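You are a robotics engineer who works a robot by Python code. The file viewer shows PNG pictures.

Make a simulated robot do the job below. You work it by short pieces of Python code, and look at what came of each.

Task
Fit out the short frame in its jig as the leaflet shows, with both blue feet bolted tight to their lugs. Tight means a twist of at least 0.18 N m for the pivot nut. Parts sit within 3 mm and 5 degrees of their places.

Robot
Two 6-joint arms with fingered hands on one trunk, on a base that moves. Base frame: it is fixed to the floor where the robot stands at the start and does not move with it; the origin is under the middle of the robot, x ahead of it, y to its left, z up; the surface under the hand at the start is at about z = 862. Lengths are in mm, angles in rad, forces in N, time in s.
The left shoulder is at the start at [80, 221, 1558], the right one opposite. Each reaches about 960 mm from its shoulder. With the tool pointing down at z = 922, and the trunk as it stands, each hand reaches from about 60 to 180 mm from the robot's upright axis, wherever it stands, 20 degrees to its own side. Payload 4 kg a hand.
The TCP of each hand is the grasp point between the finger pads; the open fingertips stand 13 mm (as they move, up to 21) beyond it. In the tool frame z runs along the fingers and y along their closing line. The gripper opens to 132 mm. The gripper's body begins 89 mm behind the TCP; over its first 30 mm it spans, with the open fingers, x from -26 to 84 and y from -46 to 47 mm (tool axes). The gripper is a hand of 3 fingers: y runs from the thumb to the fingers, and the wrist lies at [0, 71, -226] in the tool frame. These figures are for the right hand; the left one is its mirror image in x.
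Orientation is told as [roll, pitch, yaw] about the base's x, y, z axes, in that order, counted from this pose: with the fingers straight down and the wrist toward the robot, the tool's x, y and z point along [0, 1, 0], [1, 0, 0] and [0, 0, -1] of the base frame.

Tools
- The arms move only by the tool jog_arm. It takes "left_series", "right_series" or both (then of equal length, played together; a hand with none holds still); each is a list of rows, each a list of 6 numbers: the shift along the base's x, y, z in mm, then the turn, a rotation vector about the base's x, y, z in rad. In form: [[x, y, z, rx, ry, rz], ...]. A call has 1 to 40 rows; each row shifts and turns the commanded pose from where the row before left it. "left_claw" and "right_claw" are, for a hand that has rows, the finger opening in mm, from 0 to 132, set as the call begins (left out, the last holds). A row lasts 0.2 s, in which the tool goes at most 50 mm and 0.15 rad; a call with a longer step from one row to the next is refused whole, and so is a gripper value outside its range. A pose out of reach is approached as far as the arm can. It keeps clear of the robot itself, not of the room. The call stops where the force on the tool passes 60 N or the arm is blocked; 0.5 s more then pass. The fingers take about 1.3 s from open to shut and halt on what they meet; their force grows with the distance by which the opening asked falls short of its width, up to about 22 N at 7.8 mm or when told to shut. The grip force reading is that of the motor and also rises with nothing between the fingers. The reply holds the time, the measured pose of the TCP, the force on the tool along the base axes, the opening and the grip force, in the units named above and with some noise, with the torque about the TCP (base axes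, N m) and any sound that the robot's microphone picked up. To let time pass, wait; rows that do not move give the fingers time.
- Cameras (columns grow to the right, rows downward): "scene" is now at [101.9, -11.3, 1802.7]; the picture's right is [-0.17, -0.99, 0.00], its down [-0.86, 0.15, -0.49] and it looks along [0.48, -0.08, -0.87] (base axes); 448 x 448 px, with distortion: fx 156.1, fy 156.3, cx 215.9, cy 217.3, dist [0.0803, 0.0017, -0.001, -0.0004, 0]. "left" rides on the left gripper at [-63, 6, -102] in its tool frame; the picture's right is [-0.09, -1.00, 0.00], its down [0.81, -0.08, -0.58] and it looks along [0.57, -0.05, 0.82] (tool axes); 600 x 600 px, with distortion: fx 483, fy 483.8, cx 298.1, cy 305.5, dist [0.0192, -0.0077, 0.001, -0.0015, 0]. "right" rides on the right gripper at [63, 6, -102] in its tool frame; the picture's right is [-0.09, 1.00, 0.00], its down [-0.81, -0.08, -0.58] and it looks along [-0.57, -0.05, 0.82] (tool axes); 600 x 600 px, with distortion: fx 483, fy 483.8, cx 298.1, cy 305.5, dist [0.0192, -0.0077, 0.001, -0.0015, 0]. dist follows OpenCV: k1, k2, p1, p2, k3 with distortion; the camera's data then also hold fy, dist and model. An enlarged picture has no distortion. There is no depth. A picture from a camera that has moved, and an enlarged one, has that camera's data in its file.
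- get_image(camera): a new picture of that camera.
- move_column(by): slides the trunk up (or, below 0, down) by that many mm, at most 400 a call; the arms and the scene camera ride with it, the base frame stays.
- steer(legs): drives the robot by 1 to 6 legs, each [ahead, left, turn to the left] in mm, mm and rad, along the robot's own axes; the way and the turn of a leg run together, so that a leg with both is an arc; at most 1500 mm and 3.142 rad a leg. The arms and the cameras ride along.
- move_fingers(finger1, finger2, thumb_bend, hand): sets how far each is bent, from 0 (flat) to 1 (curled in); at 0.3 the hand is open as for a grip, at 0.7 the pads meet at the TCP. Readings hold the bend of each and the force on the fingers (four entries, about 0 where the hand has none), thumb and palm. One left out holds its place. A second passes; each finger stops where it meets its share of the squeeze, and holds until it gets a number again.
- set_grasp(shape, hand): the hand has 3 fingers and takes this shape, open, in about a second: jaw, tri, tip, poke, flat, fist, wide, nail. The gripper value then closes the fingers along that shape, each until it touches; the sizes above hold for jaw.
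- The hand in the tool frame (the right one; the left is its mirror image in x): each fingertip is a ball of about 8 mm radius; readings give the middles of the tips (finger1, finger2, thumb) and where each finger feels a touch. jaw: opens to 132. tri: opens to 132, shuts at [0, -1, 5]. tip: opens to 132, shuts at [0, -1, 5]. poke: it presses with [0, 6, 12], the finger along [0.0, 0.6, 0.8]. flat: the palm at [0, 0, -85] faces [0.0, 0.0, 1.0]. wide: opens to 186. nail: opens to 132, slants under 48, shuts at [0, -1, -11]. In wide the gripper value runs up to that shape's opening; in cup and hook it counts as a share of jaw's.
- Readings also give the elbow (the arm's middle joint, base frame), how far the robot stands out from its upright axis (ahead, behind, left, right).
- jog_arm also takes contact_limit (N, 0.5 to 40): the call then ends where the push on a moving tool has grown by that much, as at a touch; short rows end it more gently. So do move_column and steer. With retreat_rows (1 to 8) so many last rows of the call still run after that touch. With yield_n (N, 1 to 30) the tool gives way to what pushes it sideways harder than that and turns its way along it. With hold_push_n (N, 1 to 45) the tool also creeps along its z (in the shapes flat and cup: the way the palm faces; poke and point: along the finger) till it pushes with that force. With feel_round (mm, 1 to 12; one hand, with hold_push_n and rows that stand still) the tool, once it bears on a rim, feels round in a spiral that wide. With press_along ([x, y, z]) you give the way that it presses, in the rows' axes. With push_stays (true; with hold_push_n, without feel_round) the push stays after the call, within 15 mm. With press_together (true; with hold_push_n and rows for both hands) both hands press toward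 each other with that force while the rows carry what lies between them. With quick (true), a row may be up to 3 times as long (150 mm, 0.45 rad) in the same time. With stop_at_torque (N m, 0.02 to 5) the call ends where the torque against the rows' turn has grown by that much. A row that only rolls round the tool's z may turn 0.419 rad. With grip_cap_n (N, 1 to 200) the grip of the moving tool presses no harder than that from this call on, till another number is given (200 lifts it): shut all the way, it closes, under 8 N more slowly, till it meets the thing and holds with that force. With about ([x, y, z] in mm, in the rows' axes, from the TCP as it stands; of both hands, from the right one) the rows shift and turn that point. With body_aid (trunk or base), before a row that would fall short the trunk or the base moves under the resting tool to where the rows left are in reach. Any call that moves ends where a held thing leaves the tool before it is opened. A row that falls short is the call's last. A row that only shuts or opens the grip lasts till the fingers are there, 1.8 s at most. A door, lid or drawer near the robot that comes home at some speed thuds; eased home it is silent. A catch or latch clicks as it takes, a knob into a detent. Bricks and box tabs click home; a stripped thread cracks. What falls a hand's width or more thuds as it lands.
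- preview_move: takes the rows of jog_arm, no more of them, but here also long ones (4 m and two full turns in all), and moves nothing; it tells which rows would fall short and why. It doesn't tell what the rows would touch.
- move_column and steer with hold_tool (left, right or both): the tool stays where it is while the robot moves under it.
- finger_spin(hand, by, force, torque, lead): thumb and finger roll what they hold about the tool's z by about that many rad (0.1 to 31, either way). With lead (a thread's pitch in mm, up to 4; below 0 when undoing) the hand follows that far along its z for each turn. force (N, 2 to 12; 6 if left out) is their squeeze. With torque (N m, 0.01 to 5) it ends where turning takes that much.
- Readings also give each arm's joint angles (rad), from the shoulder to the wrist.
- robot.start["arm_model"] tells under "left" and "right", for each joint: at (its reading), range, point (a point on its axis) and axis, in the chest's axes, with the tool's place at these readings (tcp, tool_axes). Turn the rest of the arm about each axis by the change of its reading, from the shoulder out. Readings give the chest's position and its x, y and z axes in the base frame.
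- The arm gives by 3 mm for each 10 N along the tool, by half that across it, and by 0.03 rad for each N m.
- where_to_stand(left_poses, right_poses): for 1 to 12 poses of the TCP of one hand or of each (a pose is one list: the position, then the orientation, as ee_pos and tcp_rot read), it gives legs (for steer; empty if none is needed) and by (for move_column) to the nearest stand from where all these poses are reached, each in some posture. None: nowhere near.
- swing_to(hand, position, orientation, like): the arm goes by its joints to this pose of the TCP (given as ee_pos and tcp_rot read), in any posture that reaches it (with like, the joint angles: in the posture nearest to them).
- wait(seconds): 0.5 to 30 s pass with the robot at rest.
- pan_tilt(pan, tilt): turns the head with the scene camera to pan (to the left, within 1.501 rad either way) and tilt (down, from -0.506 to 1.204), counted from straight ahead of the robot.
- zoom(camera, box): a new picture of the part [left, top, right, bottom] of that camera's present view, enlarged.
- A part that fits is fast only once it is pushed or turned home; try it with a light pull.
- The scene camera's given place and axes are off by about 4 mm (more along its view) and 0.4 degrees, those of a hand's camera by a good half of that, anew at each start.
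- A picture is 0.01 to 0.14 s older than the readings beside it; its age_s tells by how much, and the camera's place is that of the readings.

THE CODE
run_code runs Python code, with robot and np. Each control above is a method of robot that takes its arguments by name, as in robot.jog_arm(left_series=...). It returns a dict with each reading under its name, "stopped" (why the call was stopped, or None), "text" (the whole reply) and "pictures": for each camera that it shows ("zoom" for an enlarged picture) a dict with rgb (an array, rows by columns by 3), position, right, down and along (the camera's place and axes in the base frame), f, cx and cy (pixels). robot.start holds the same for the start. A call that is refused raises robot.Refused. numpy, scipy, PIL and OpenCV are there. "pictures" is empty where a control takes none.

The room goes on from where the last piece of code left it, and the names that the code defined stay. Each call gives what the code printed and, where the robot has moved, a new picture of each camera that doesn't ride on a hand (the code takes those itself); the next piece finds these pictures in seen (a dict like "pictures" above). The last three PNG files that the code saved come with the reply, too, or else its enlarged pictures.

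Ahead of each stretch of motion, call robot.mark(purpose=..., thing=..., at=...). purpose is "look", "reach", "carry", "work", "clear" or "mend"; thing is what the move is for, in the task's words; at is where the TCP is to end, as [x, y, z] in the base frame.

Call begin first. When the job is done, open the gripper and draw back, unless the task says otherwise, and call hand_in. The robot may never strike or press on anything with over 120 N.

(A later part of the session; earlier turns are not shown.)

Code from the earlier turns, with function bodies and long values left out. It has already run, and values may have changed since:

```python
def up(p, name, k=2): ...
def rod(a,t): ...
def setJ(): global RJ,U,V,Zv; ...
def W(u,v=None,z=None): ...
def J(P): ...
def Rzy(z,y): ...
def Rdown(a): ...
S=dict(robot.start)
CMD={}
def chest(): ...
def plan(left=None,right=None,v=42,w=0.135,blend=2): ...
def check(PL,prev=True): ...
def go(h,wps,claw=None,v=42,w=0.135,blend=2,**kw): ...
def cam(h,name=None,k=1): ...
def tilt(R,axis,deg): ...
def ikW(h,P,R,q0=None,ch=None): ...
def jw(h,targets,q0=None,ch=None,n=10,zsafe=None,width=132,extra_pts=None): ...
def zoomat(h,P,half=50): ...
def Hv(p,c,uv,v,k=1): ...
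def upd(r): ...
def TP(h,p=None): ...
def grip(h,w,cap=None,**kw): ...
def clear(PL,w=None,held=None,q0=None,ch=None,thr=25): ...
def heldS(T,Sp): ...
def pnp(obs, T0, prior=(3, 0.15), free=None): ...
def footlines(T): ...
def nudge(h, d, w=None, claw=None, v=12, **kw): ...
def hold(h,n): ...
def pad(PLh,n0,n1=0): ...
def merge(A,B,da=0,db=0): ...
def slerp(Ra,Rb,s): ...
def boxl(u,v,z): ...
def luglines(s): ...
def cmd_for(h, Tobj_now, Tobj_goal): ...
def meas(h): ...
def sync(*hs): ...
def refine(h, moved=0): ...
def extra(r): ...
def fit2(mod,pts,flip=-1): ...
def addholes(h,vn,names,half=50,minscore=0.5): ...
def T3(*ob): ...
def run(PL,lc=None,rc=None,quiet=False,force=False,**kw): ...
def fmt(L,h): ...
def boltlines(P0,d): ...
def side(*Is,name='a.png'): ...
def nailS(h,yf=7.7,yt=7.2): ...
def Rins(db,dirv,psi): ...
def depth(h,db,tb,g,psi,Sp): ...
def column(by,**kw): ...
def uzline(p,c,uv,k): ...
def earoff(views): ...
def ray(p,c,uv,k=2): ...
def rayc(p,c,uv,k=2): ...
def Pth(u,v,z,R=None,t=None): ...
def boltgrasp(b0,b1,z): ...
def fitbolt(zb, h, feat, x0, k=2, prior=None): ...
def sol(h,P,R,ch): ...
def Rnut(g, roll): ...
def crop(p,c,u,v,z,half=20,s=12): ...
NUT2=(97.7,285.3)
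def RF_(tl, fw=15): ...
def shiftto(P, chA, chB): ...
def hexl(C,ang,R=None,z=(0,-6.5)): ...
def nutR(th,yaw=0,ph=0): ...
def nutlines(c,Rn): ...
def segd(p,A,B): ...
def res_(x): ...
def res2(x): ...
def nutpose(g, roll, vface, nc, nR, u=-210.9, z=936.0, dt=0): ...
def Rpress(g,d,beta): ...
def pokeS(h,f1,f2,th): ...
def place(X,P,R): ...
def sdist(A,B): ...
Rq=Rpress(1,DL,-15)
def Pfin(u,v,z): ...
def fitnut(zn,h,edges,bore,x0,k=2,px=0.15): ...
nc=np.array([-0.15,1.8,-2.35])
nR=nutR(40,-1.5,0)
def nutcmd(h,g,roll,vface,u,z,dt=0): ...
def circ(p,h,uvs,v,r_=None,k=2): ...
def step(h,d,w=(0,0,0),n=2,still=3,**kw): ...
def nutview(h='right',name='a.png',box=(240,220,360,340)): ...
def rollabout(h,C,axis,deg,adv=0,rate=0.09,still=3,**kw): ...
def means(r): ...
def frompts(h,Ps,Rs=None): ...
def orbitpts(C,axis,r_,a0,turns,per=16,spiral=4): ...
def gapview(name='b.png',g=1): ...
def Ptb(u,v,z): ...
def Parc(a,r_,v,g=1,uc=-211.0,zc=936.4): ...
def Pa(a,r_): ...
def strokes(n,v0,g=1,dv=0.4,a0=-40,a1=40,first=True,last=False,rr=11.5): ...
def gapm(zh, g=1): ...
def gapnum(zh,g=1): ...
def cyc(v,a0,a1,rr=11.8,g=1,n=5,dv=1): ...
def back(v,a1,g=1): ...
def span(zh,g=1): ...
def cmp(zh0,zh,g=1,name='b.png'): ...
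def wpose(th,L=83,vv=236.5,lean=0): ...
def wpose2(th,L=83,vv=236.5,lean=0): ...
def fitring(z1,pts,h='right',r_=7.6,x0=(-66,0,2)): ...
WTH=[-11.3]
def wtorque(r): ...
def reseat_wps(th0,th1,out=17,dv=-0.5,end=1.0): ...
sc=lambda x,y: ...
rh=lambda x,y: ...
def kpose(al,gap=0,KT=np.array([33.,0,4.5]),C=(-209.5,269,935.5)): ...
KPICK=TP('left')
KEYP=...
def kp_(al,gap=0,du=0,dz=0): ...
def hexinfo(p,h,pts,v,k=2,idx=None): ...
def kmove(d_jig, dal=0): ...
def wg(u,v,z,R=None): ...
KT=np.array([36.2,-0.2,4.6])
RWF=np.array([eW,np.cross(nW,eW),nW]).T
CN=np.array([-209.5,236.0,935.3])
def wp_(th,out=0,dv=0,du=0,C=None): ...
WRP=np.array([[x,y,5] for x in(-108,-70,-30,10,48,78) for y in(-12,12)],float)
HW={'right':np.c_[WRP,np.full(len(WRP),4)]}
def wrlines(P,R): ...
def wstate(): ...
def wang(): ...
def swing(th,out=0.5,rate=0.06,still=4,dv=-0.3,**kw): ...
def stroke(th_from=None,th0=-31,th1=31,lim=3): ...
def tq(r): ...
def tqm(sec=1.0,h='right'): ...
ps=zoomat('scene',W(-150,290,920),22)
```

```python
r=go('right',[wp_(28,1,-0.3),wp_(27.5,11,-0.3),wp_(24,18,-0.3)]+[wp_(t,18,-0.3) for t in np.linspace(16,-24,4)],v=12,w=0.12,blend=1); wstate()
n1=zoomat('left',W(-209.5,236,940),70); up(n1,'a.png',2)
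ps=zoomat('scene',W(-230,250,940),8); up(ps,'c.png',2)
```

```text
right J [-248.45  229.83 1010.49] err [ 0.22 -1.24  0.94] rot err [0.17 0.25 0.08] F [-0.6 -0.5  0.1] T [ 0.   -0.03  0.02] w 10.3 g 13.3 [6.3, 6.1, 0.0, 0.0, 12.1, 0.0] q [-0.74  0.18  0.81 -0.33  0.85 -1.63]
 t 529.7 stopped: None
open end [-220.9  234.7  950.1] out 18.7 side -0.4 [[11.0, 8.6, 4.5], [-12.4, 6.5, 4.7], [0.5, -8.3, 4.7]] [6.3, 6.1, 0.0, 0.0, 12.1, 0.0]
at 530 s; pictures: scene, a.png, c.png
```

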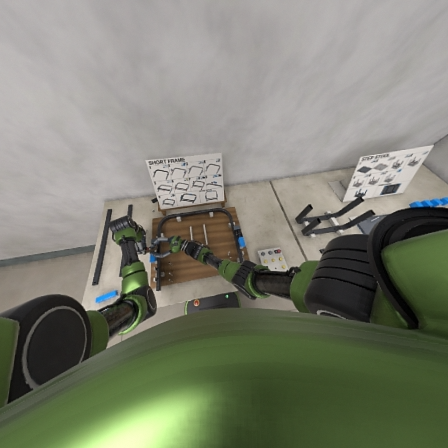

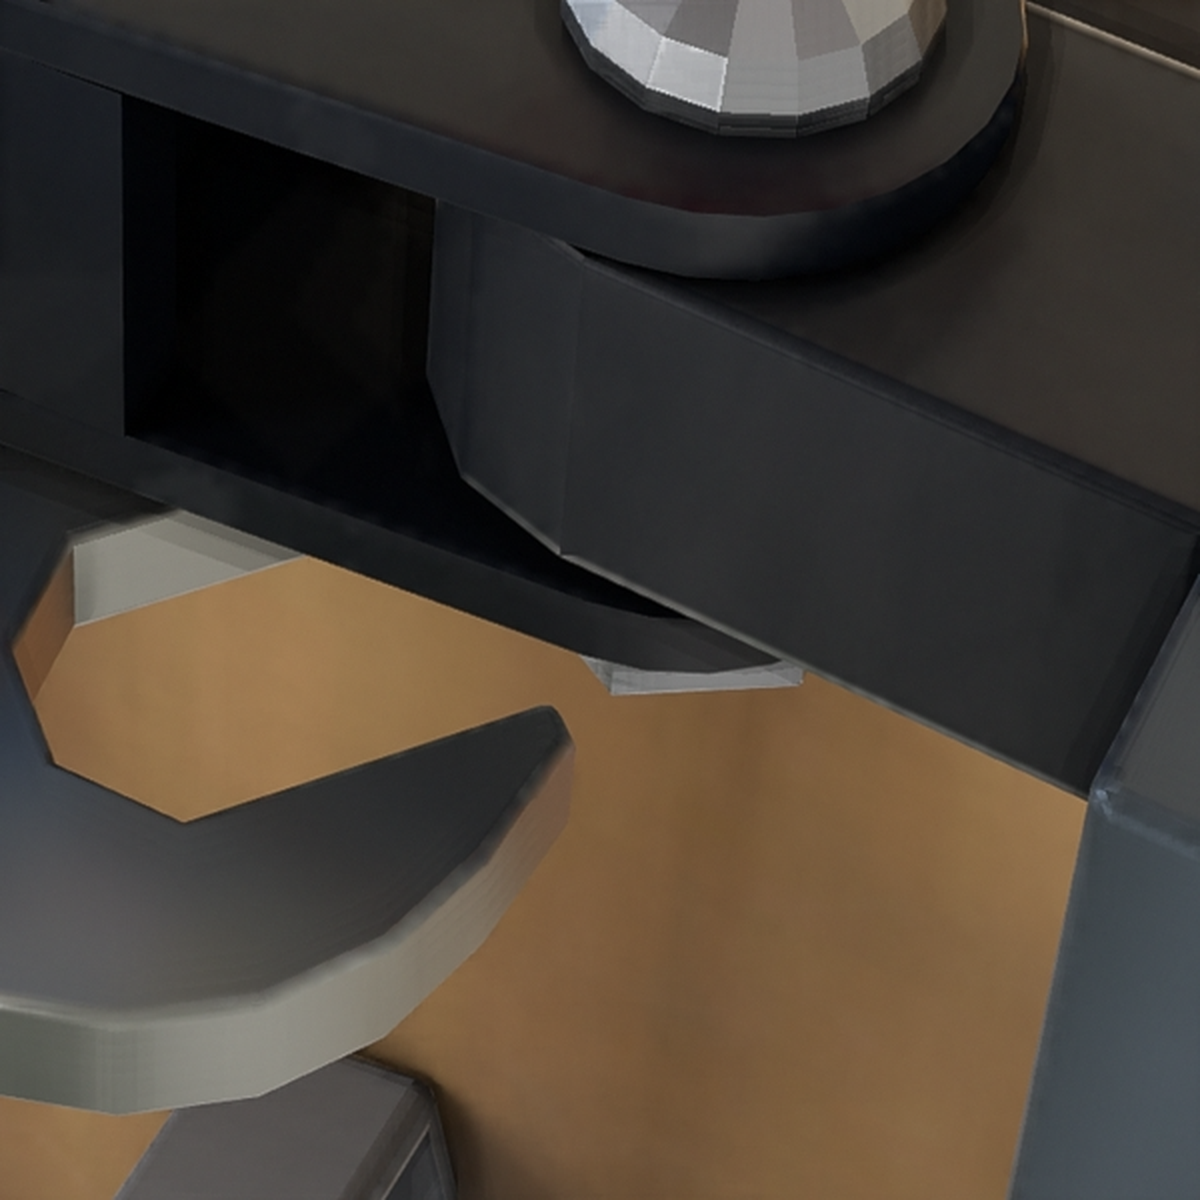

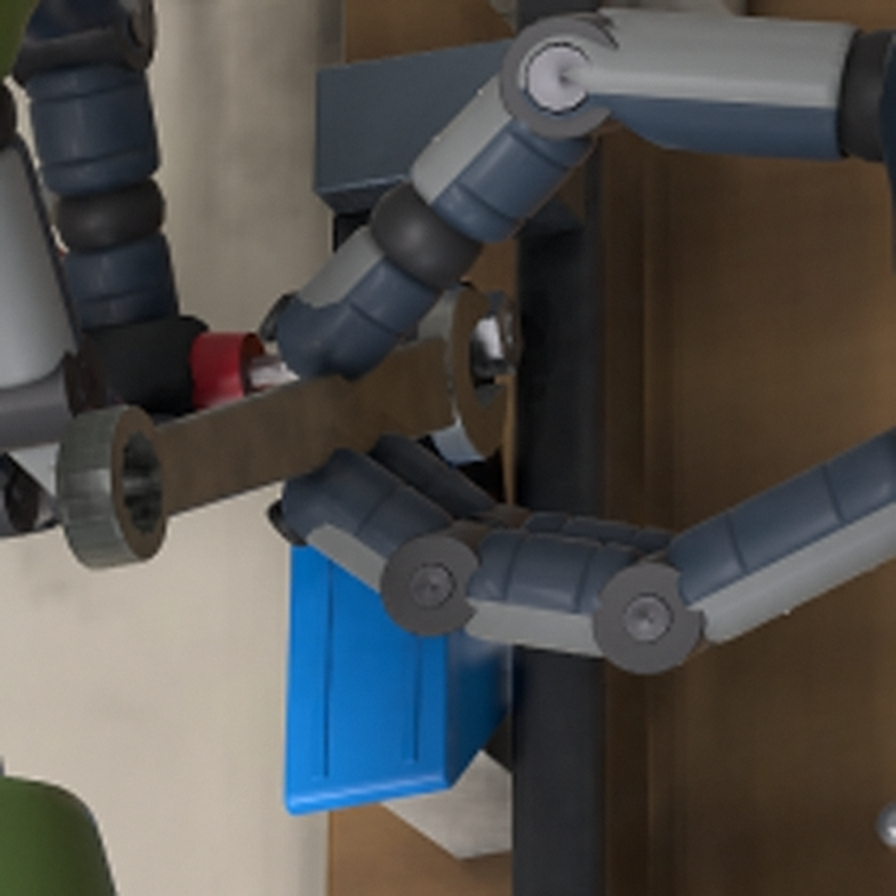

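```python
def ang(p,h,a,b,v,k=2):
    d=Hv(p,h,b,v,k)-Hv(p,h,a,v,k); return np.degrees(np.arctan2(d[0],d[2]))
an=ang(n1,'left',(611,694),(802,684),233.5); aj=ang(n1,'left',(551,707),(186,822),238); print('nut flat dir',an,'jaw dir (outward)',aj,'th',wang())
print('corners',Hv(n1,'left',(611,694),234,2),Hv(n1,'left',(802,684),234,2))
for th in(-45,-42,-38): print(th,[s for s in sol('right',*wp_(th,0.7),chest()) if abs(s[3])<2.4],[s for s in sol('right',*wp_(th,16),chest()) if abs(s[3])<2.4])
```

```text
nut flat dir 123.29256585825974 jaw dir (outward) -39.98606725493534 th -23.727018491379027
corners [-209.91  234.    943.42] [-203.68  234.    939.32]
-45 [] [[-0.75, 0.34, 0.4, -0.33, 1.29, -2.01, 'm0.36']]
-42 [] [[-0.75, 0.3, 0.49, -0.33, 1.21, -1.95, 'm0.46']]
-38 [] [[-0.75, 0.27, 0.58, -0.32, 1.13, -1.87, 'm0.54']]
at 530 s; pictures: none, as the robot has not moved
```

```python
r=go('right',[wp_(-33,17,-0.3),wp_(-33,12,-0.3),wp_(-33,1.0,-0.3)],v=3,w=0.08,blend=0.5,contact_limit=4); wstate(); WTH[0]=-33
if not r['stopped']:
    for th in(-22,-14,-6):
        r=swing(th,out=1.0,rate=0.05,still=4)
        if tq(r)>0.28 or r['stopped']: break
side(zoomat('left',W(-225,250,945),130),zoomat('left',W(-209.9,271,935),50),name='b.png')
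```

```text
right J [-253.78  232.26  996.24] err [-0.44 -0.1  -0.18] rot err [-0.01  0.07  0.03] F [ 0.49 -0.09 -1.4 ] T [-0.02 -0.05  0.02] w 10.3 g 13.1 [6.4, 6.2, 0.1, 0.0, 12.0, 0.0] q [-0.75  0.26  0.62 -0.32  1.05 -1.8 ]
 t 532.2 stopped: stopped in row 10 (right hand): the force on the tool changed by as much as was asked; the commanded pose now lies on the row's line, as far along as the tool got
   > stopped in row 10 (right hand): the force on the tool changed by as much as was asked; the commanded pose now lies on the row's line, as far along as the tool got
open end [-216.6  236.7  941.2] out 9.3 side 0.4 [[10.6, 6.7, 4.7], [-12.1, 6.3, 4.4], [-0.8, -7.6, 3.0]] [6.4, 6.2, 0.1, 0.0, 12.0, 0.0]
at 532 s; pictures: scene, b.png
```

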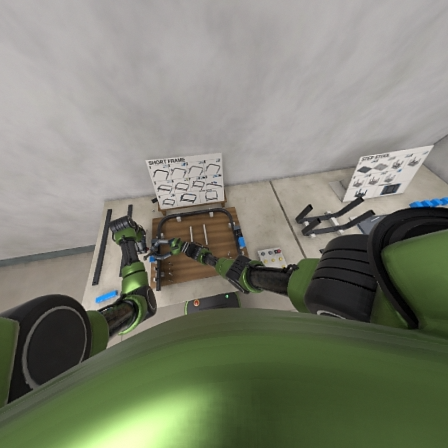

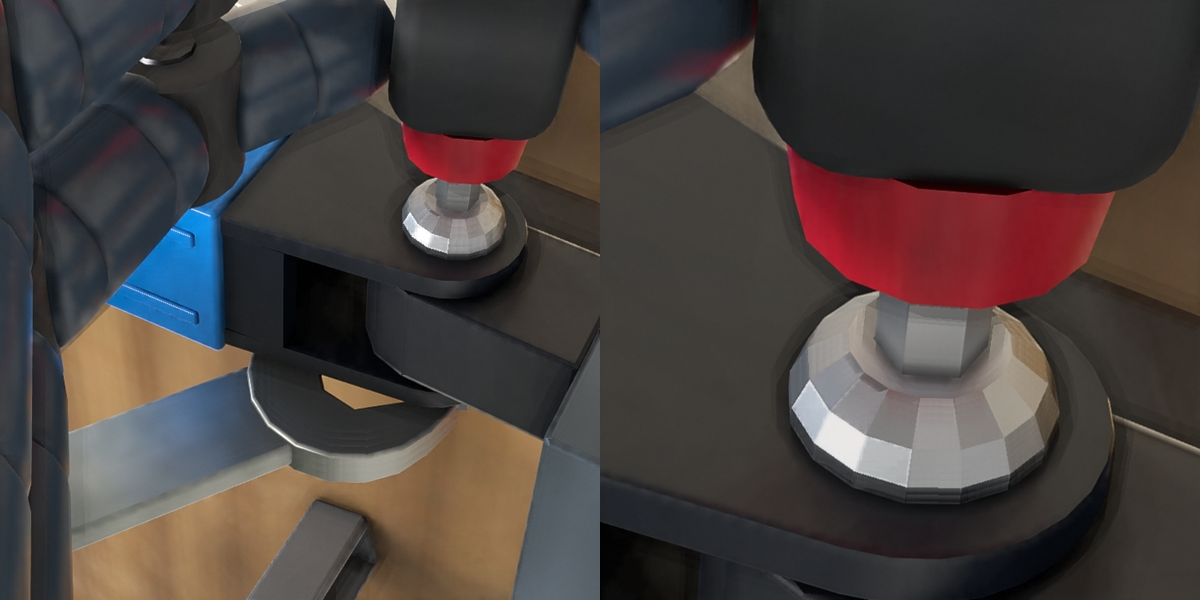

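```python
r=go('right',[wp_(-35,6,-0.3),wp_(-33,1.2,-0.3)],v=2,w=0.03,blend=0,contact_limit=6); wstate(); WTH[0]=-33
side(zoomat('left',W(-225,250,945),130),zoomat('left',W(-209.9,271,935),50),name='b.png')
```

```text
right J [-248.04  231.08  990.85] err [-0.72  0.01 -0.42] rot err [-0.1   0.01  0.17] F [0.03 0.2  0.4 ] T [ 0.03 -0.01  0.02] w 10.3 g 12.9 [6.3, 6.8, 0.0, 0.1, 12.2, 0.1] q [-0.73  0.3   0.52 -0.33  1.11 -1.8 ]
 t 533.5 stopped: None
open end [-211.1  235.7  935.7] out 1.5 side 0.8 [[11.3, 6.3, 4.2], [-11.3, 6.9, 4.8], [-0.2, -8.6, 3.4]] [6.3, 6.8, 0.0, 0.1, 12.2, 0.1]
at 534 s; pictures: scene, b.png
```

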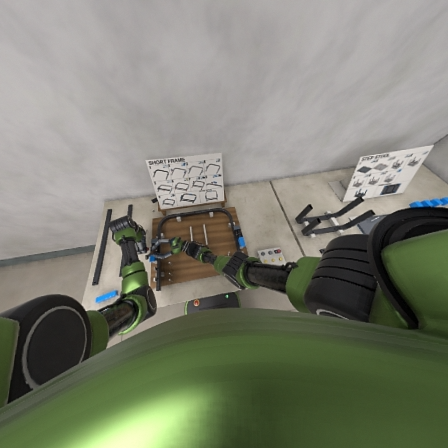

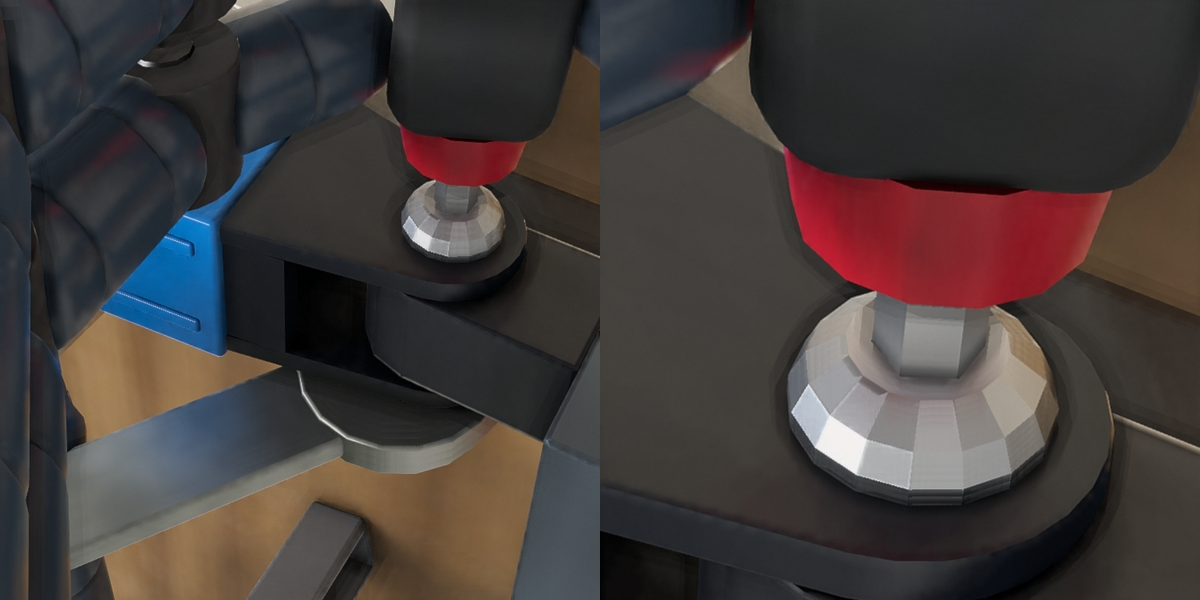

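```python
step('left',(0,-1.0,0),n=1,still=0)
def tq(r):
    F=np.array(r['right_mean force']); P,R=TP('right'); t=-np.cross(P-W(CN),F)@V/1000+0.057*np.sin(np.radians(WTH[0]))*0; print('   lever torque %.3f'%t); return t
for th in(-22,-14,-6,2):
    r=swing(th,out=1.0,rate=0.05,still=4)
    if tq(r)>0.29 or r['stopped']: break
side(zoomat('left',W(-225,250,945),130),zoomat('left',W(-209.9,271,935),50),name='b.png')
```

```text
t 535.6 None
th -22.0 None
F [-3.32 -0.22 -0.75] Ttcp [0.01 0.02 0.02] torque about bolt 0.210 | left [1.2 1.9 0.7] 8.3
open end [-211.7  234.6  936.4] out 2.2 side 1.1 [[11.1, 7.2, 3.5], [-12.1, 7.3, 5.0], [-0.1, -7.9, 4.0]] [7.1, 7.6, 0.1, 0.0, 11.2, 0.0]
   > left_mean force: [0.81, 2.11, 0.74]
   > right_mean force: [-3.23, -0.79, -0.75]
   lever torque 0.228
th -14.0 None
F [-4.43  0.06 -0.66] Ttcp [0.01 0.02 0.01] torque about bolt 0.281 | left [1.  2.1 1. ] 8.4
open end [-211.3  234.9  935.8] out 1.3 side 1.3 [[11.4, 6.6, 4.1], [-11.5, 6.8, 5.3], [-0.1, -6.8, 3.6]] [7.5, 7.6, 0.0, 0.1, 10.9, 0.0]
   > left_mean force: [0.63, 2.24, 1.02]
   > right_mean force: [-4.37, -0.71, -0.66]
   lever torque 0.299
at 539 s; pictures: scene, b.png
```

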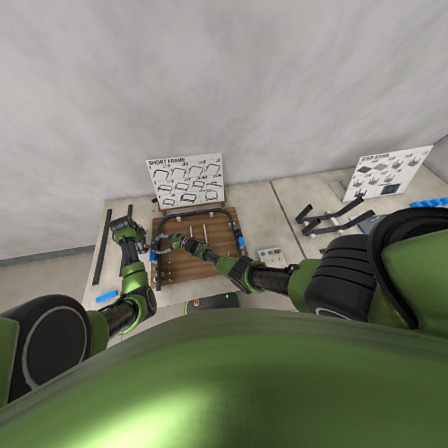

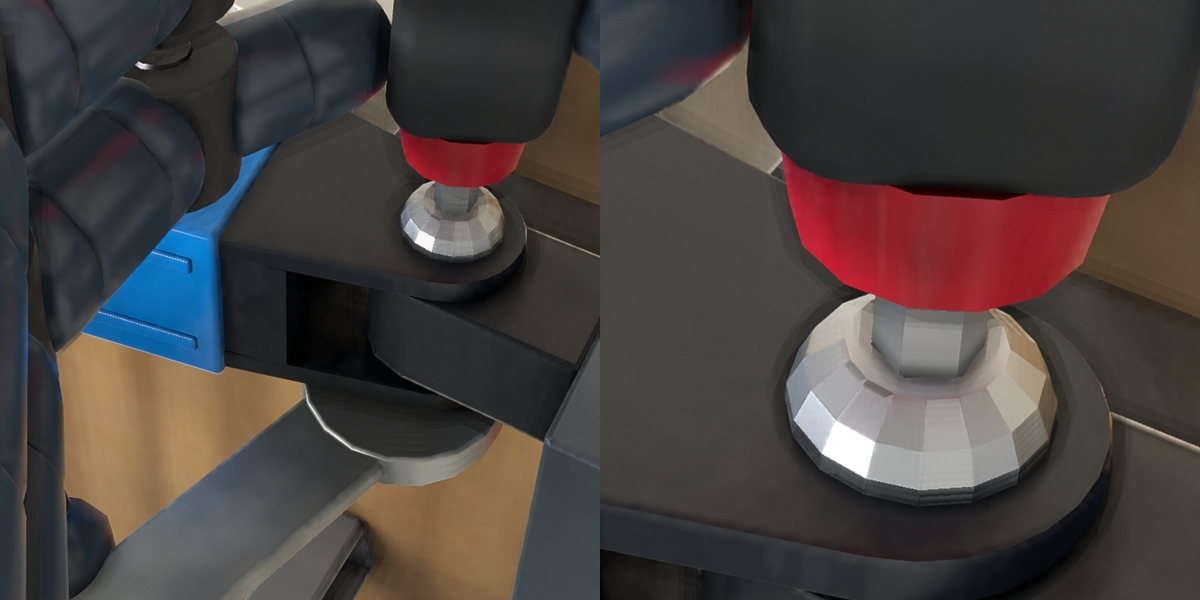

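```python
r=swing(-9,out=1.0,rate=0.045,still=5); tq(r)
side(zoomat('left',W(-225,250,945),130),zoomat('left',W(-209.9,271,935),50),name='b.png')
```

```text
th -9.0 None
F [-4.56  0.    0.52] Ttcp [ 0.03 -0.04  0.02] torque about bolt 0.334 | left [1.2 2.1 0.7] 8.3
open end [-211.1  235.8  936.6] out 1.8 side 0.9 [[10.8, 7.1, 4.2], [-12.0, 7.0, 5.6], [-0.6, -7.2, 3.2]] [7.5, 7.4, 0.0, 0.0, 10.4, 0.0]
   > left_mean force: [0.85, 2.27, 0.69]
   > right_mean force: [-4.49, -0.79, 0.52]
   lever torque 0.298
at 540 s; pictures: scene, b.png
```

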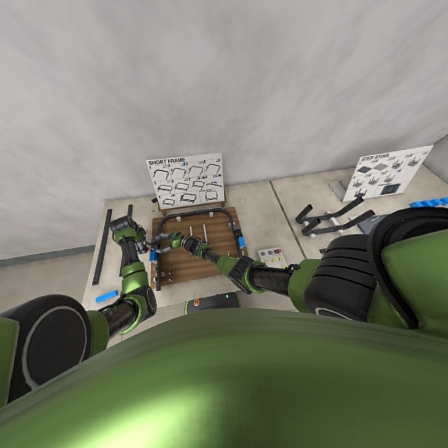

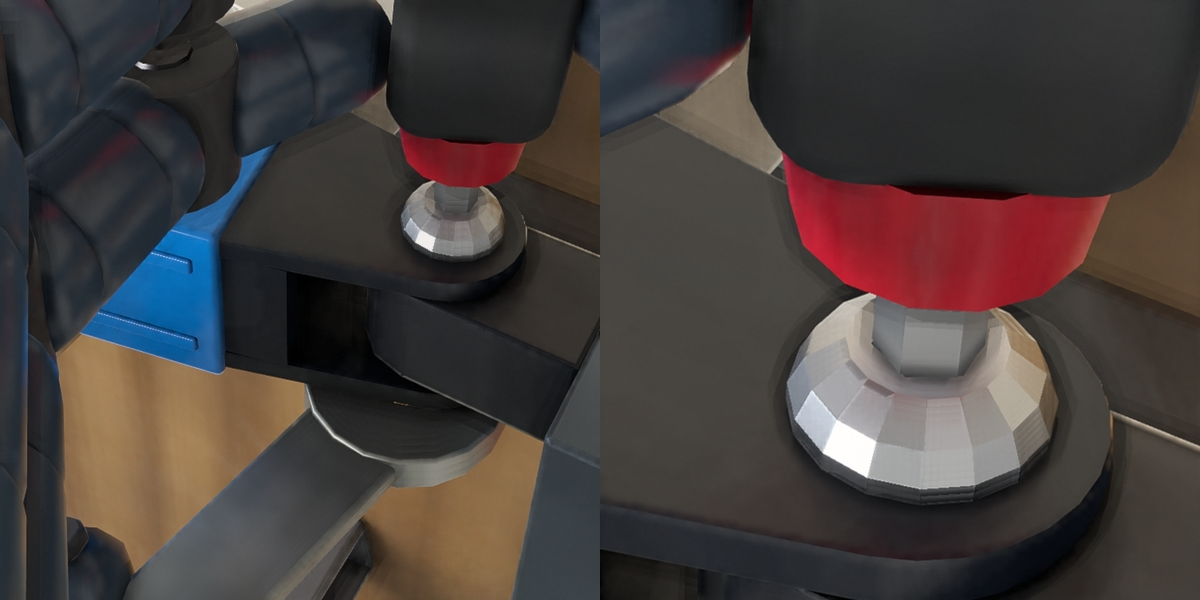

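```python
robot.mark(purpose='carry',thing='wrench',at=W(-206,-15,880).tolist())
r=go('right',[wp_(-15,1,-0.3),wp_(-19,2,-0.3),wp_(-20,11,-0.3),wp_(-20,22,-0.5)],v=4,w=0.06,blend=0.5,contact_limit=8); wstate()
Pc,Rc=CMD['right']
Rput=Rzy([0,0,-1],[-1,0,0])@RWF.T
RINGT=np.array([-97.0,-0.3,5.0])
Pput=W(-207,80.4,875.4)-Rput@RINGT
print(J(Pput),sol('right',Pput,Rput,chest()))
Pa=Pc+RJ@np.array([0,-85,10.]); qa,_=ikW('right',Pa,Rc,np.array(S['right_joint angles']))
for n_,w_,bl in((20,0.12,1.5),(24,0.11,1),(24,0.09,0.5),(30,0.08,0.5)):
    wr=[(Pc-V*8,Rc),(Pa,Rc)]+jw('right',[(Pput+Zv*60,Rput,[-0.62,0.0,1.6,-0.41,-1.1,-2.35])],q0=qa,n=n_,width=20,zsafe=960,extra_pts=WRP)+[(Pput+Zv*6,Rput)]
    PR=plan(right=wr,v=32,w=w_,blend=bl); t=robot.preview_move(right_series=PR['right'][0])['text']; print(n_,w_,len(PR['right'][0]),t[:150])
    if t.startswith('every'): break
Pl,Rl=CMD['left']; Q=rod(V,np.radians(-14)); T_=Pl+Rl@KT
PLl=plan(left=[(Pl+V*6,Rl),(T_+V*14-Q@Rl@KT+Zv*3,Q@Rl)],v=4,w=0.05,blend=0.5)
PL=merge(PR,PLl,0,4); clear(PL,w={'right':14,'left':20},held={'right':HW['right'],'left':KEYP})
```

```text
right J [-245.98  229.86 1016.68] err [-0.28 -1.01  1.3 ] rot err [0.15 0.41 0.08] F [ 0.04  0.81 -1.1 ] T [ 0.02 -0.02  0.02] w 9.8 g 12.9 [6.0, 6.6, 0.0, 0.0, 12.5, 0.0] q [-0.74  0.16  0.88 -0.35  0.78 -1.54]
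 t 542.6 stopped: None
open end [-222.9  234.7  954.5] out 23.4 side 0.1 [[12.2, 6.5, 5.4], [-11.3, 5.9, 4.9], [-0.8, -8.1, 3.8]] [6.0, 6.6, 0.0, 0.0, 12.5, 0.0]
[-207.09  -16.62  879.92] [[-0.63, 0.05, 1.37, 2.71, 0.95, 0.81, 'm0.15'], [-0.63, 0.05, 1.37, -0.43, -0.95, -2.34, 'm0.67']]
20 0.12 22 every row is in reach
right fingertips at the last pose, as now bent (base frame): [[673.0, -189.0, 882.0], [669.0, -166.0, 882.0], [697.0, -173.0, 88
left near: {'table': (-1, 0), 'boxL': (20, 0), 'lugL': (1, 0), 'footL': (16, 0), 'earL': (-1, 0), 'restL': (24, 0)}
right near: {'table': (20, 22), 'board': (8, 22), 'legL': (12, 0), 'boxL': (17, 1), 'lugL': (5, 0), 'tools': (-10, 22), 'footL': (4, 0), 'earL': (0, 0), 'restL': (16, 0)}
arm-arm min 18 at row 0 of 22
at 543 s; pictures: scene
```

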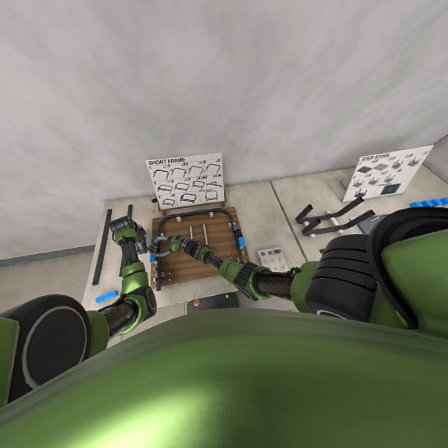

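```python
r=run(PL); assert not r['stopped']; print(S['right_touch'],S['left_touch'])
pr=cam('right')
r=go('right',[(Pput-Zv*1.0,Rput)],v=2,blend=0,contact_limit=1.5)
side(pr,cam('left'),name='a.png')
ps=zoomat('scene',W(-235,250,935),8); up(ps,'c.png',2)
```

```text
right J [-207.93  -17.64  883.87] err [-0.84 -1.01 -2.05] rot err [0.25 0.09 0.16] F [-0.9   0.06 -0.1 ] T [ 0.01 -0.04 -0.02] w 9.7 g 13.3 [6.0, 6.8, 0.1, 0.0, 12.6, 0.0] q [-0.64  0.04  1.41 -0.42 -0.97 -2.34]
left J [-209.18  315.59  942.03] err [-0.17  0.83  0.02] rot err [-0.02  0.13  0.  ] F [ 0.37 -0.78 -0.1 ] T [-0.02  0.01  0.02] w 19.1 g 16.8 [7.9, 7.6, 0.0, 0.1, 15.7, 0.0] q [ 0.36 -0.06  1.7   0.18 -1.18  2.76]
 t 547.7 stopped: None
[[12.5, 5.7, 3.3], [-10.6, 6.0, 4.9], [0.4, -8.2, 3.8]] [[-11.1, 10.5, 5.7], [12.3, 11.0, 5.5], [0.2, -11.5, 4.0]]
right J [-206.08  -17.47  882.47] err [ 0.33  0.14 -0.37] rot err [-0.04 -0.12 -0.05] F [-0.24 -0.77  0.6 ] T [ 0.05 -0.03 -0.02] w 9.5 g 13.0 [5.7, 7.3, 0.1, 0.0, 12.7, 0.0] q [-0.64  0.04  1.4  -0.43 -0.96 -2.34]
 t 549.0 stopped: stopped in row 4 (right hand): the force on the tool changed by as much as was asked; the commanded pose now lies on the row's line, as far along as the tool got
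   > stopped in row 4 (right hand): the force on the tool changed by as much as was asked; the commanded pose now lies on the row's line, as far along as the tool got
at 549 s; pictures: scene, a.png, c.png
```

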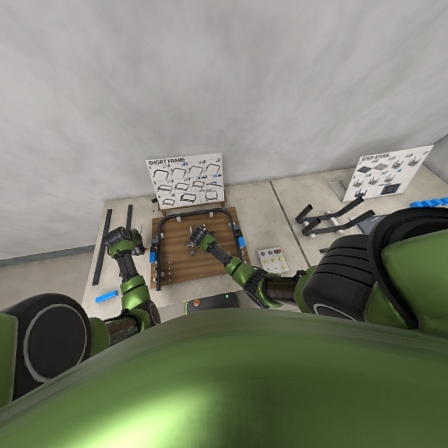

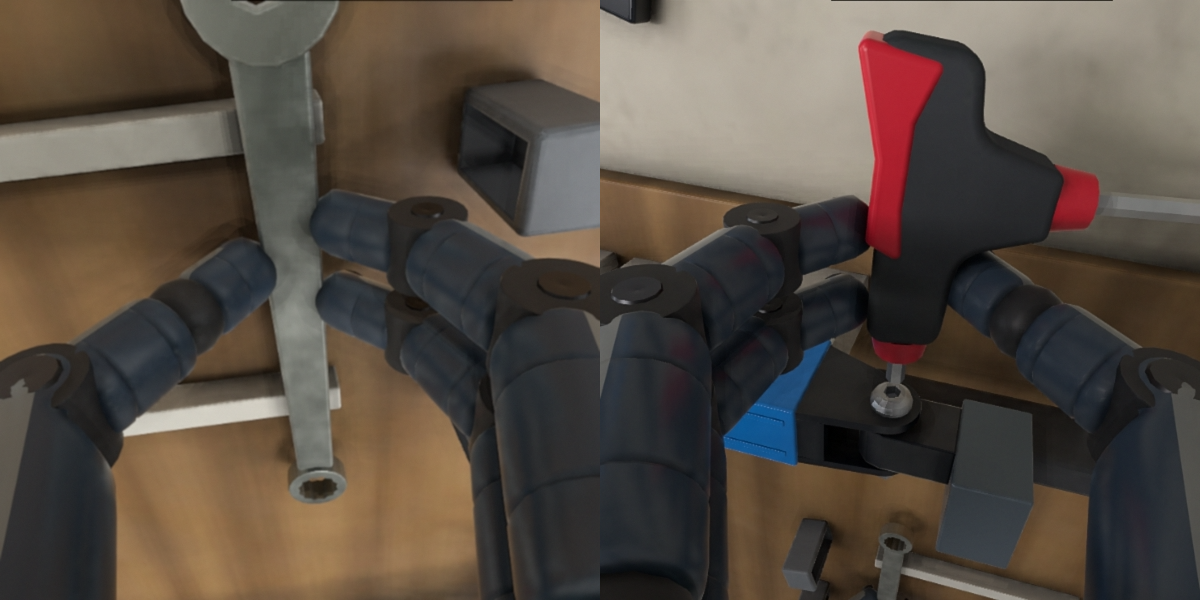

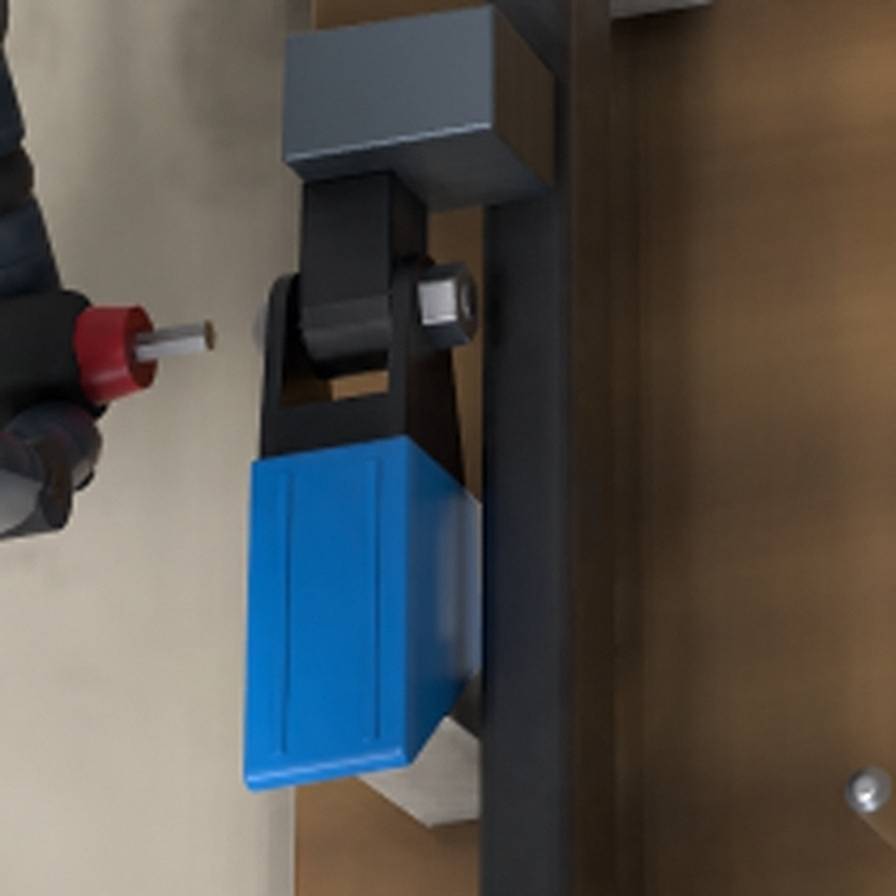

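```python
robot.mark(purpose='clear',thing='wrench',at=W(-200,-110,1100).tolist())
r=grip('right',22,cap=200)
MV=RJ@np.diag([1,-1,1.])@RJ.T; DX=np.diag([-1,1,1.])
def mir(P,R):
    j=J(P); return W(j[0],-j[1],j[2]),MV@R@DX
Rqr=MV@Rq@DX
Pc,Rc=CMD['right']; Psb=W(-215,-130,1110)
print(sol('right',Psb,Rqr,chest()))
PR=plan(right=[(Pc+Zv*45,Rc),(Pc+RJ@np.array([0,-70,130.]),slerp(Rc,Rqr,0.4)),(Psb,Rqr)],v=35,w=0.12,blend=2)
Pl,Rl=CMD['left']; Pkp,Rkp=KPICK; Pkp=Pkp+Rkp@np.array([1.3,0.8,0])
wl=[(Pl+Zv*55+V*8,tilt(Rdown(178),V,8)),(W(-195,235,1010),Rdown(150)),(Pkp+Zv*85+RJ@np.array([-10,25,0.]),Rdown(100)),(Pkp+Zv*25,Rkp),(Pkp+Zv*8,Rkp)]
PLl=plan(left=wl,v=28,w=0.11,blend=2)
PL=merge(PR,PLl,0,2); check(PL); clear(PL,w={'right':22,'left':20},held={'left':KEYP})
```

```text
right J [-206.17  -17.58  882.39] err [ 0.24  0.03 -0.44] rot err [-0.11 -0.11 -0.07] F [-0.32 -0.65  0.2 ] T [-0.    0.03  0.01] w 20.5 g 0.1 [0.0, 0.0, 0.0, 0.0, 0.0, 0.0] q [-0.64  0.04  1.4  -0.43 -0.96 -2.34]
 t 550.2 stopped: None
   > left_mean force: [0.15, -0.02, -0.84]
   > right_mean force: [0.21, -0.02, 0.23]
   tips [[11.9, 19.6, 4.8], [-12.3, 19.1, 6.3], [0.2, -20.5, 4.1]]
[[0.24, -0.36, 2.06, -1.66, 1.32, -1.65, 'm0.51'], [0.24, -0.36, 2.06, 1.48, -1.32, 1.49, 'm0.51']]
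right 22 rows; end q [ 0.28 -0.14  2.07  1.44 -1.39 -3.  ] min margin 0.00@6 max err 1.619 dq 0.24
left 22 rows; end q [-0.03  0.17  1.22  0.71 -1.41  1.48] min margin 0.24@0 max err 0.000 dq 0.12
right hand would fall short: row 7, 8, 9, 10, 11, 12, 13, 14, 15 (row 7: joint 6 at its end (1 is at the shoulder); short by 10.0 mm and 0.052 rad; another posture of the arm reaches the last pose; with body_aid the robot looks for a place from which the rows are in reach)
left fingertips at the last pose, as now bent (base frame): [[734.0, -23.0, 879.0], [711.0, -28.0, 879.0], [729.0, -59.0, 880.0]]
right fingertips at the last pose, as now bent (base frame): [[707.0, -301.0, 1096.0], [685.0, -293.0, 1090.0], [697.0, -270.0, 1121.0]]
left near: {'table': (15, 22), 'board': (4, 22), 'boxL': (19, 13), 'lugL': (16, 0), 'tools': (-13, 21), 'earL': (12, 0)}
right near: {'table': (16, 0), 'board': (5, 0), 'tools': (-10, 0)}
arm-arm min 192 at row 2 of 22
at 550 s; pictures: scene
```

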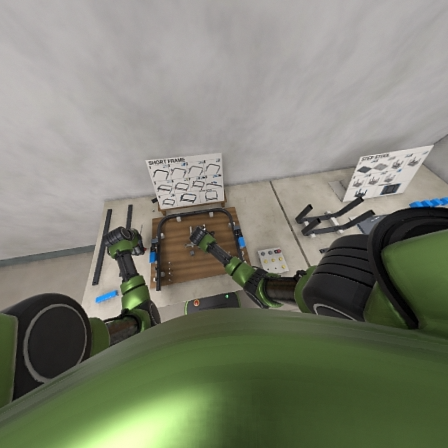

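```python
def jwplan(h,pre,target,post=(),zsafe=None,width=40,extra_pts=None,v=36,w=0.125):
    q=np.array(S[h+'_joint angles'],float)
    for P_,R_ in pre: q,_=ikW(h,P_,R_,q)
    for n_,k_,bl in((20,1,1.5),(24,0.9,1),(24,0.75,0.5),(30,0.65,0.5),(36,0.55,0.3)):
        wr=list(pre)+jw(h,target if isinstance(target,list) else [target],q0=q,n=n_,width=width,zsafe=zsafe,extra_pts=extra_pts)+list(post)
        PR=plan(**{h:wr},v=v,w=w*k_,blend=bl)
        if len(PR[h][0])>40: print('long',len(PR[h][0])); return PR
        t=robot.preview_move(**{h+'_series':PR[h][0]})['text']
        if t.startswith('every'): print(h,len(PR[h][0]),'rows ok'); return PR
    print('FAILED',t[:300]); return PR
PR=jwplan('right',[(Pc+Zv*60,Rc)],(Psb,Rqr,[0.24,-0.36,2.06,-1.66,1.32,-1.65]),zsafe=980,width=22)
print([J(p).round(0).tolist() for p in PR['right'][1][::3]])
PL=merge(PR,PLl,0,2); clear(PL,w={'right':22,'left':20},held={'left':KEYP})
```

```text
right 21 rows ok
[[-206.0, -18.0, 883.0], [-191.0, -23.0, 946.0], [-112.0, -56.0, 986.0], [-57.0, -91.0, 1048.0], [-43.0, -115.0, 1118.0], [-78.0, -120.0, 1157.0], [-149.0, -120.0, 1143.0], [-215.0, -130.0, 1110.0]]
left near: {'table': (15, 22), 'board': (4, 22), 'boxL': (19, 13), 'lugL': (16, 0), 'tools': (-13, 21), 'earL': (12, 0)}
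right near: {'table': (16, 0), 'board': (5, 0), 'tools': (-10, 0)}
arm-arm min 183 at row 18 of 22
at 550 s; pictures: scene
```

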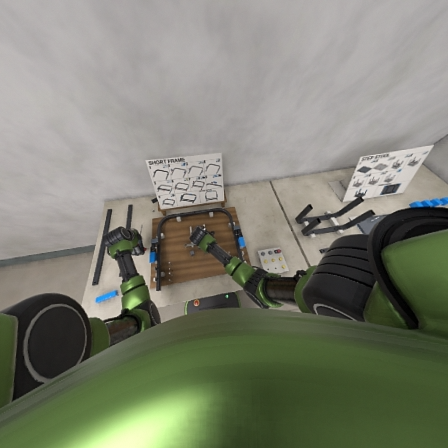

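```python
robot.mark(purpose='carry',thing='hex key',at=Pkp.tolist())
r=run(PL); assert not r['stopped']
pl=cam('left')
r=go('left',[(Pkp-Zv*1.0,Rkp)],v=2.5,blend=0,contact_limit=2)
side(pl,cam('left'),name='a.png')
```

```text
right J [-216.37 -129.46 1110.53] err [-1.37  0.54  0.53] rot err [ 0.4   0.05 -0.25] F [-0.57  0.2   0.2 ] T [ 0.01 -0.01  0.01] w 20.5 g 0.0 [0.0, 0.1, 0.0, 0.0, 0.0, 0.0] q [ 0.24 -0.38  2.07 -1.66  1.32 -1.65]
left J [-145.05  105.43  885.65] err [-3.4  -0.49  1.17] rot err [-0.04 -0.05 -0.26] F [ 0.75 -0.94 -0.6 ] T [ 0.01 -0.02 -0.03] w 19.1 g 17.0 [7.8, 7.7, 0.0, 0.0, 15.6, 0.0] q [-0.03  0.15  1.26  0.71 -1.42  1.49]
 t 555.0 stopped: None
left J [-142.41  105.54  878.47] err [-1.56 -0.04  0.73] rot err [ 0.04 -0.06 -0.03] F [-0.63 -0.7   0.3 ] T [-0.07  0.01 -0.06] w 19.1 g 17.3 [8.7, 7.5, 0.0, 0.0, 16.5, 0.0] q [-0.03  0.16  1.22  0.72 -1.4   1.47]
 t 556.8 stopped: stopped in row 4 (left hand): the force on the tool changed by as much as was asked; the commanded pose now lies on the row's line, as far along as the tool got
   > stopped in row 4 (left hand): the force on the tool changed by as much as was asked; the commanded pose now lies on the row's line, as far along as the tool got
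at 557 s; pictures: scene, a.png
```

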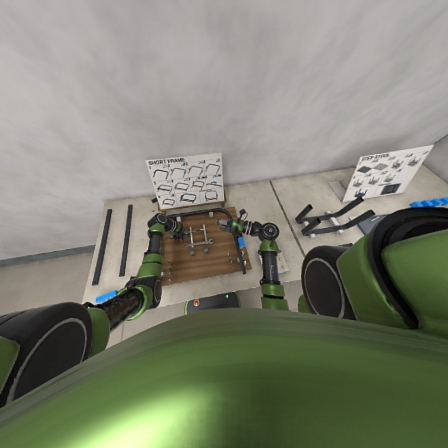

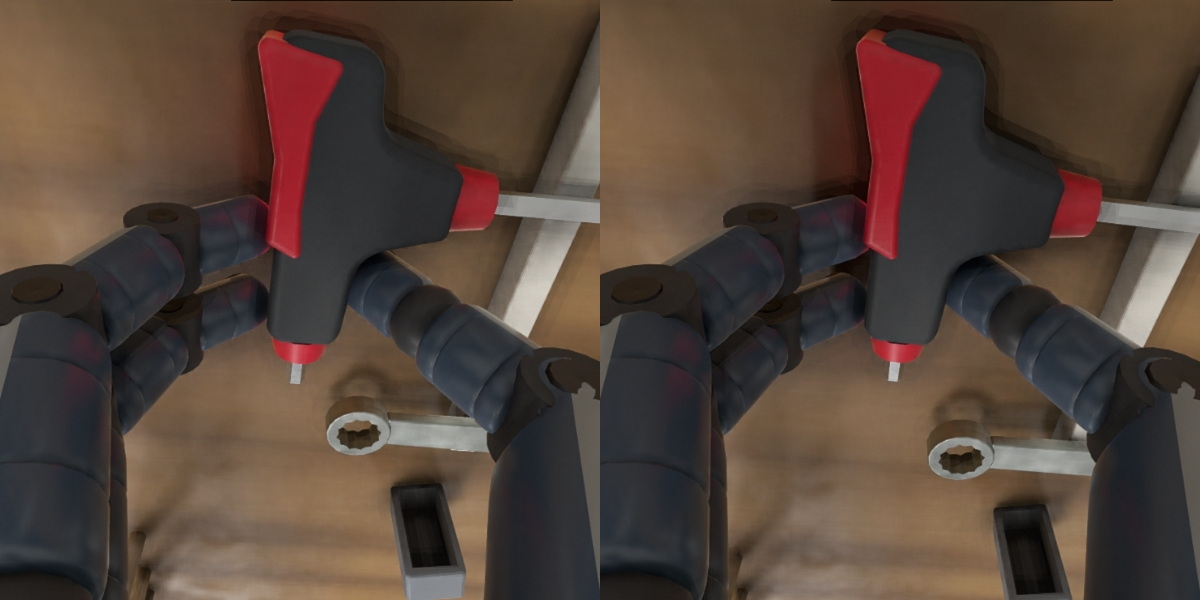

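```python
robot.mark(purpose='clear',thing='hex key',at=(Pkp+Zv*100).tolist())
r=grip('left',30,cap=200)
print(nc,nR,NUT2)
ps=zoomat('scene',W(97.7,285.3,853),5); up(ps,'a.png',2); N2V=ps
```

```text
left J [-141.23  106.13  876.06] err [-0.37  0.56 -1.68] rot err [ 0.23 -0.04  0.11] F [-0.26  0.25  0.7 ] T [0.   0.   0.03] w 29.4 g 0.1 [0.6, 0.6, 0.0, 0.0, 0.0, 0.0] q [-0.03  0.16  1.21  0.71 -1.4   1.47]
 t 558.6 stopped: None
   > left_mean force: [0.2, -0.33, 0.62]
   > right_mean force: [-0.04, -0.04, 0.01]
   tips [[-12.2, 22.5, 4.9], [12.1, 21.4, 5.0], [-0.6, -23.7, 4.2]]
[-0.15  1.8  -2.35] [[ 1.    0.03  0.  ]
 [-0.02  0.77 -0.64]
 [-0.02  0.64  0.77]] (97.7, 285.3)
at 559 s; pictures: scene, a.png
```

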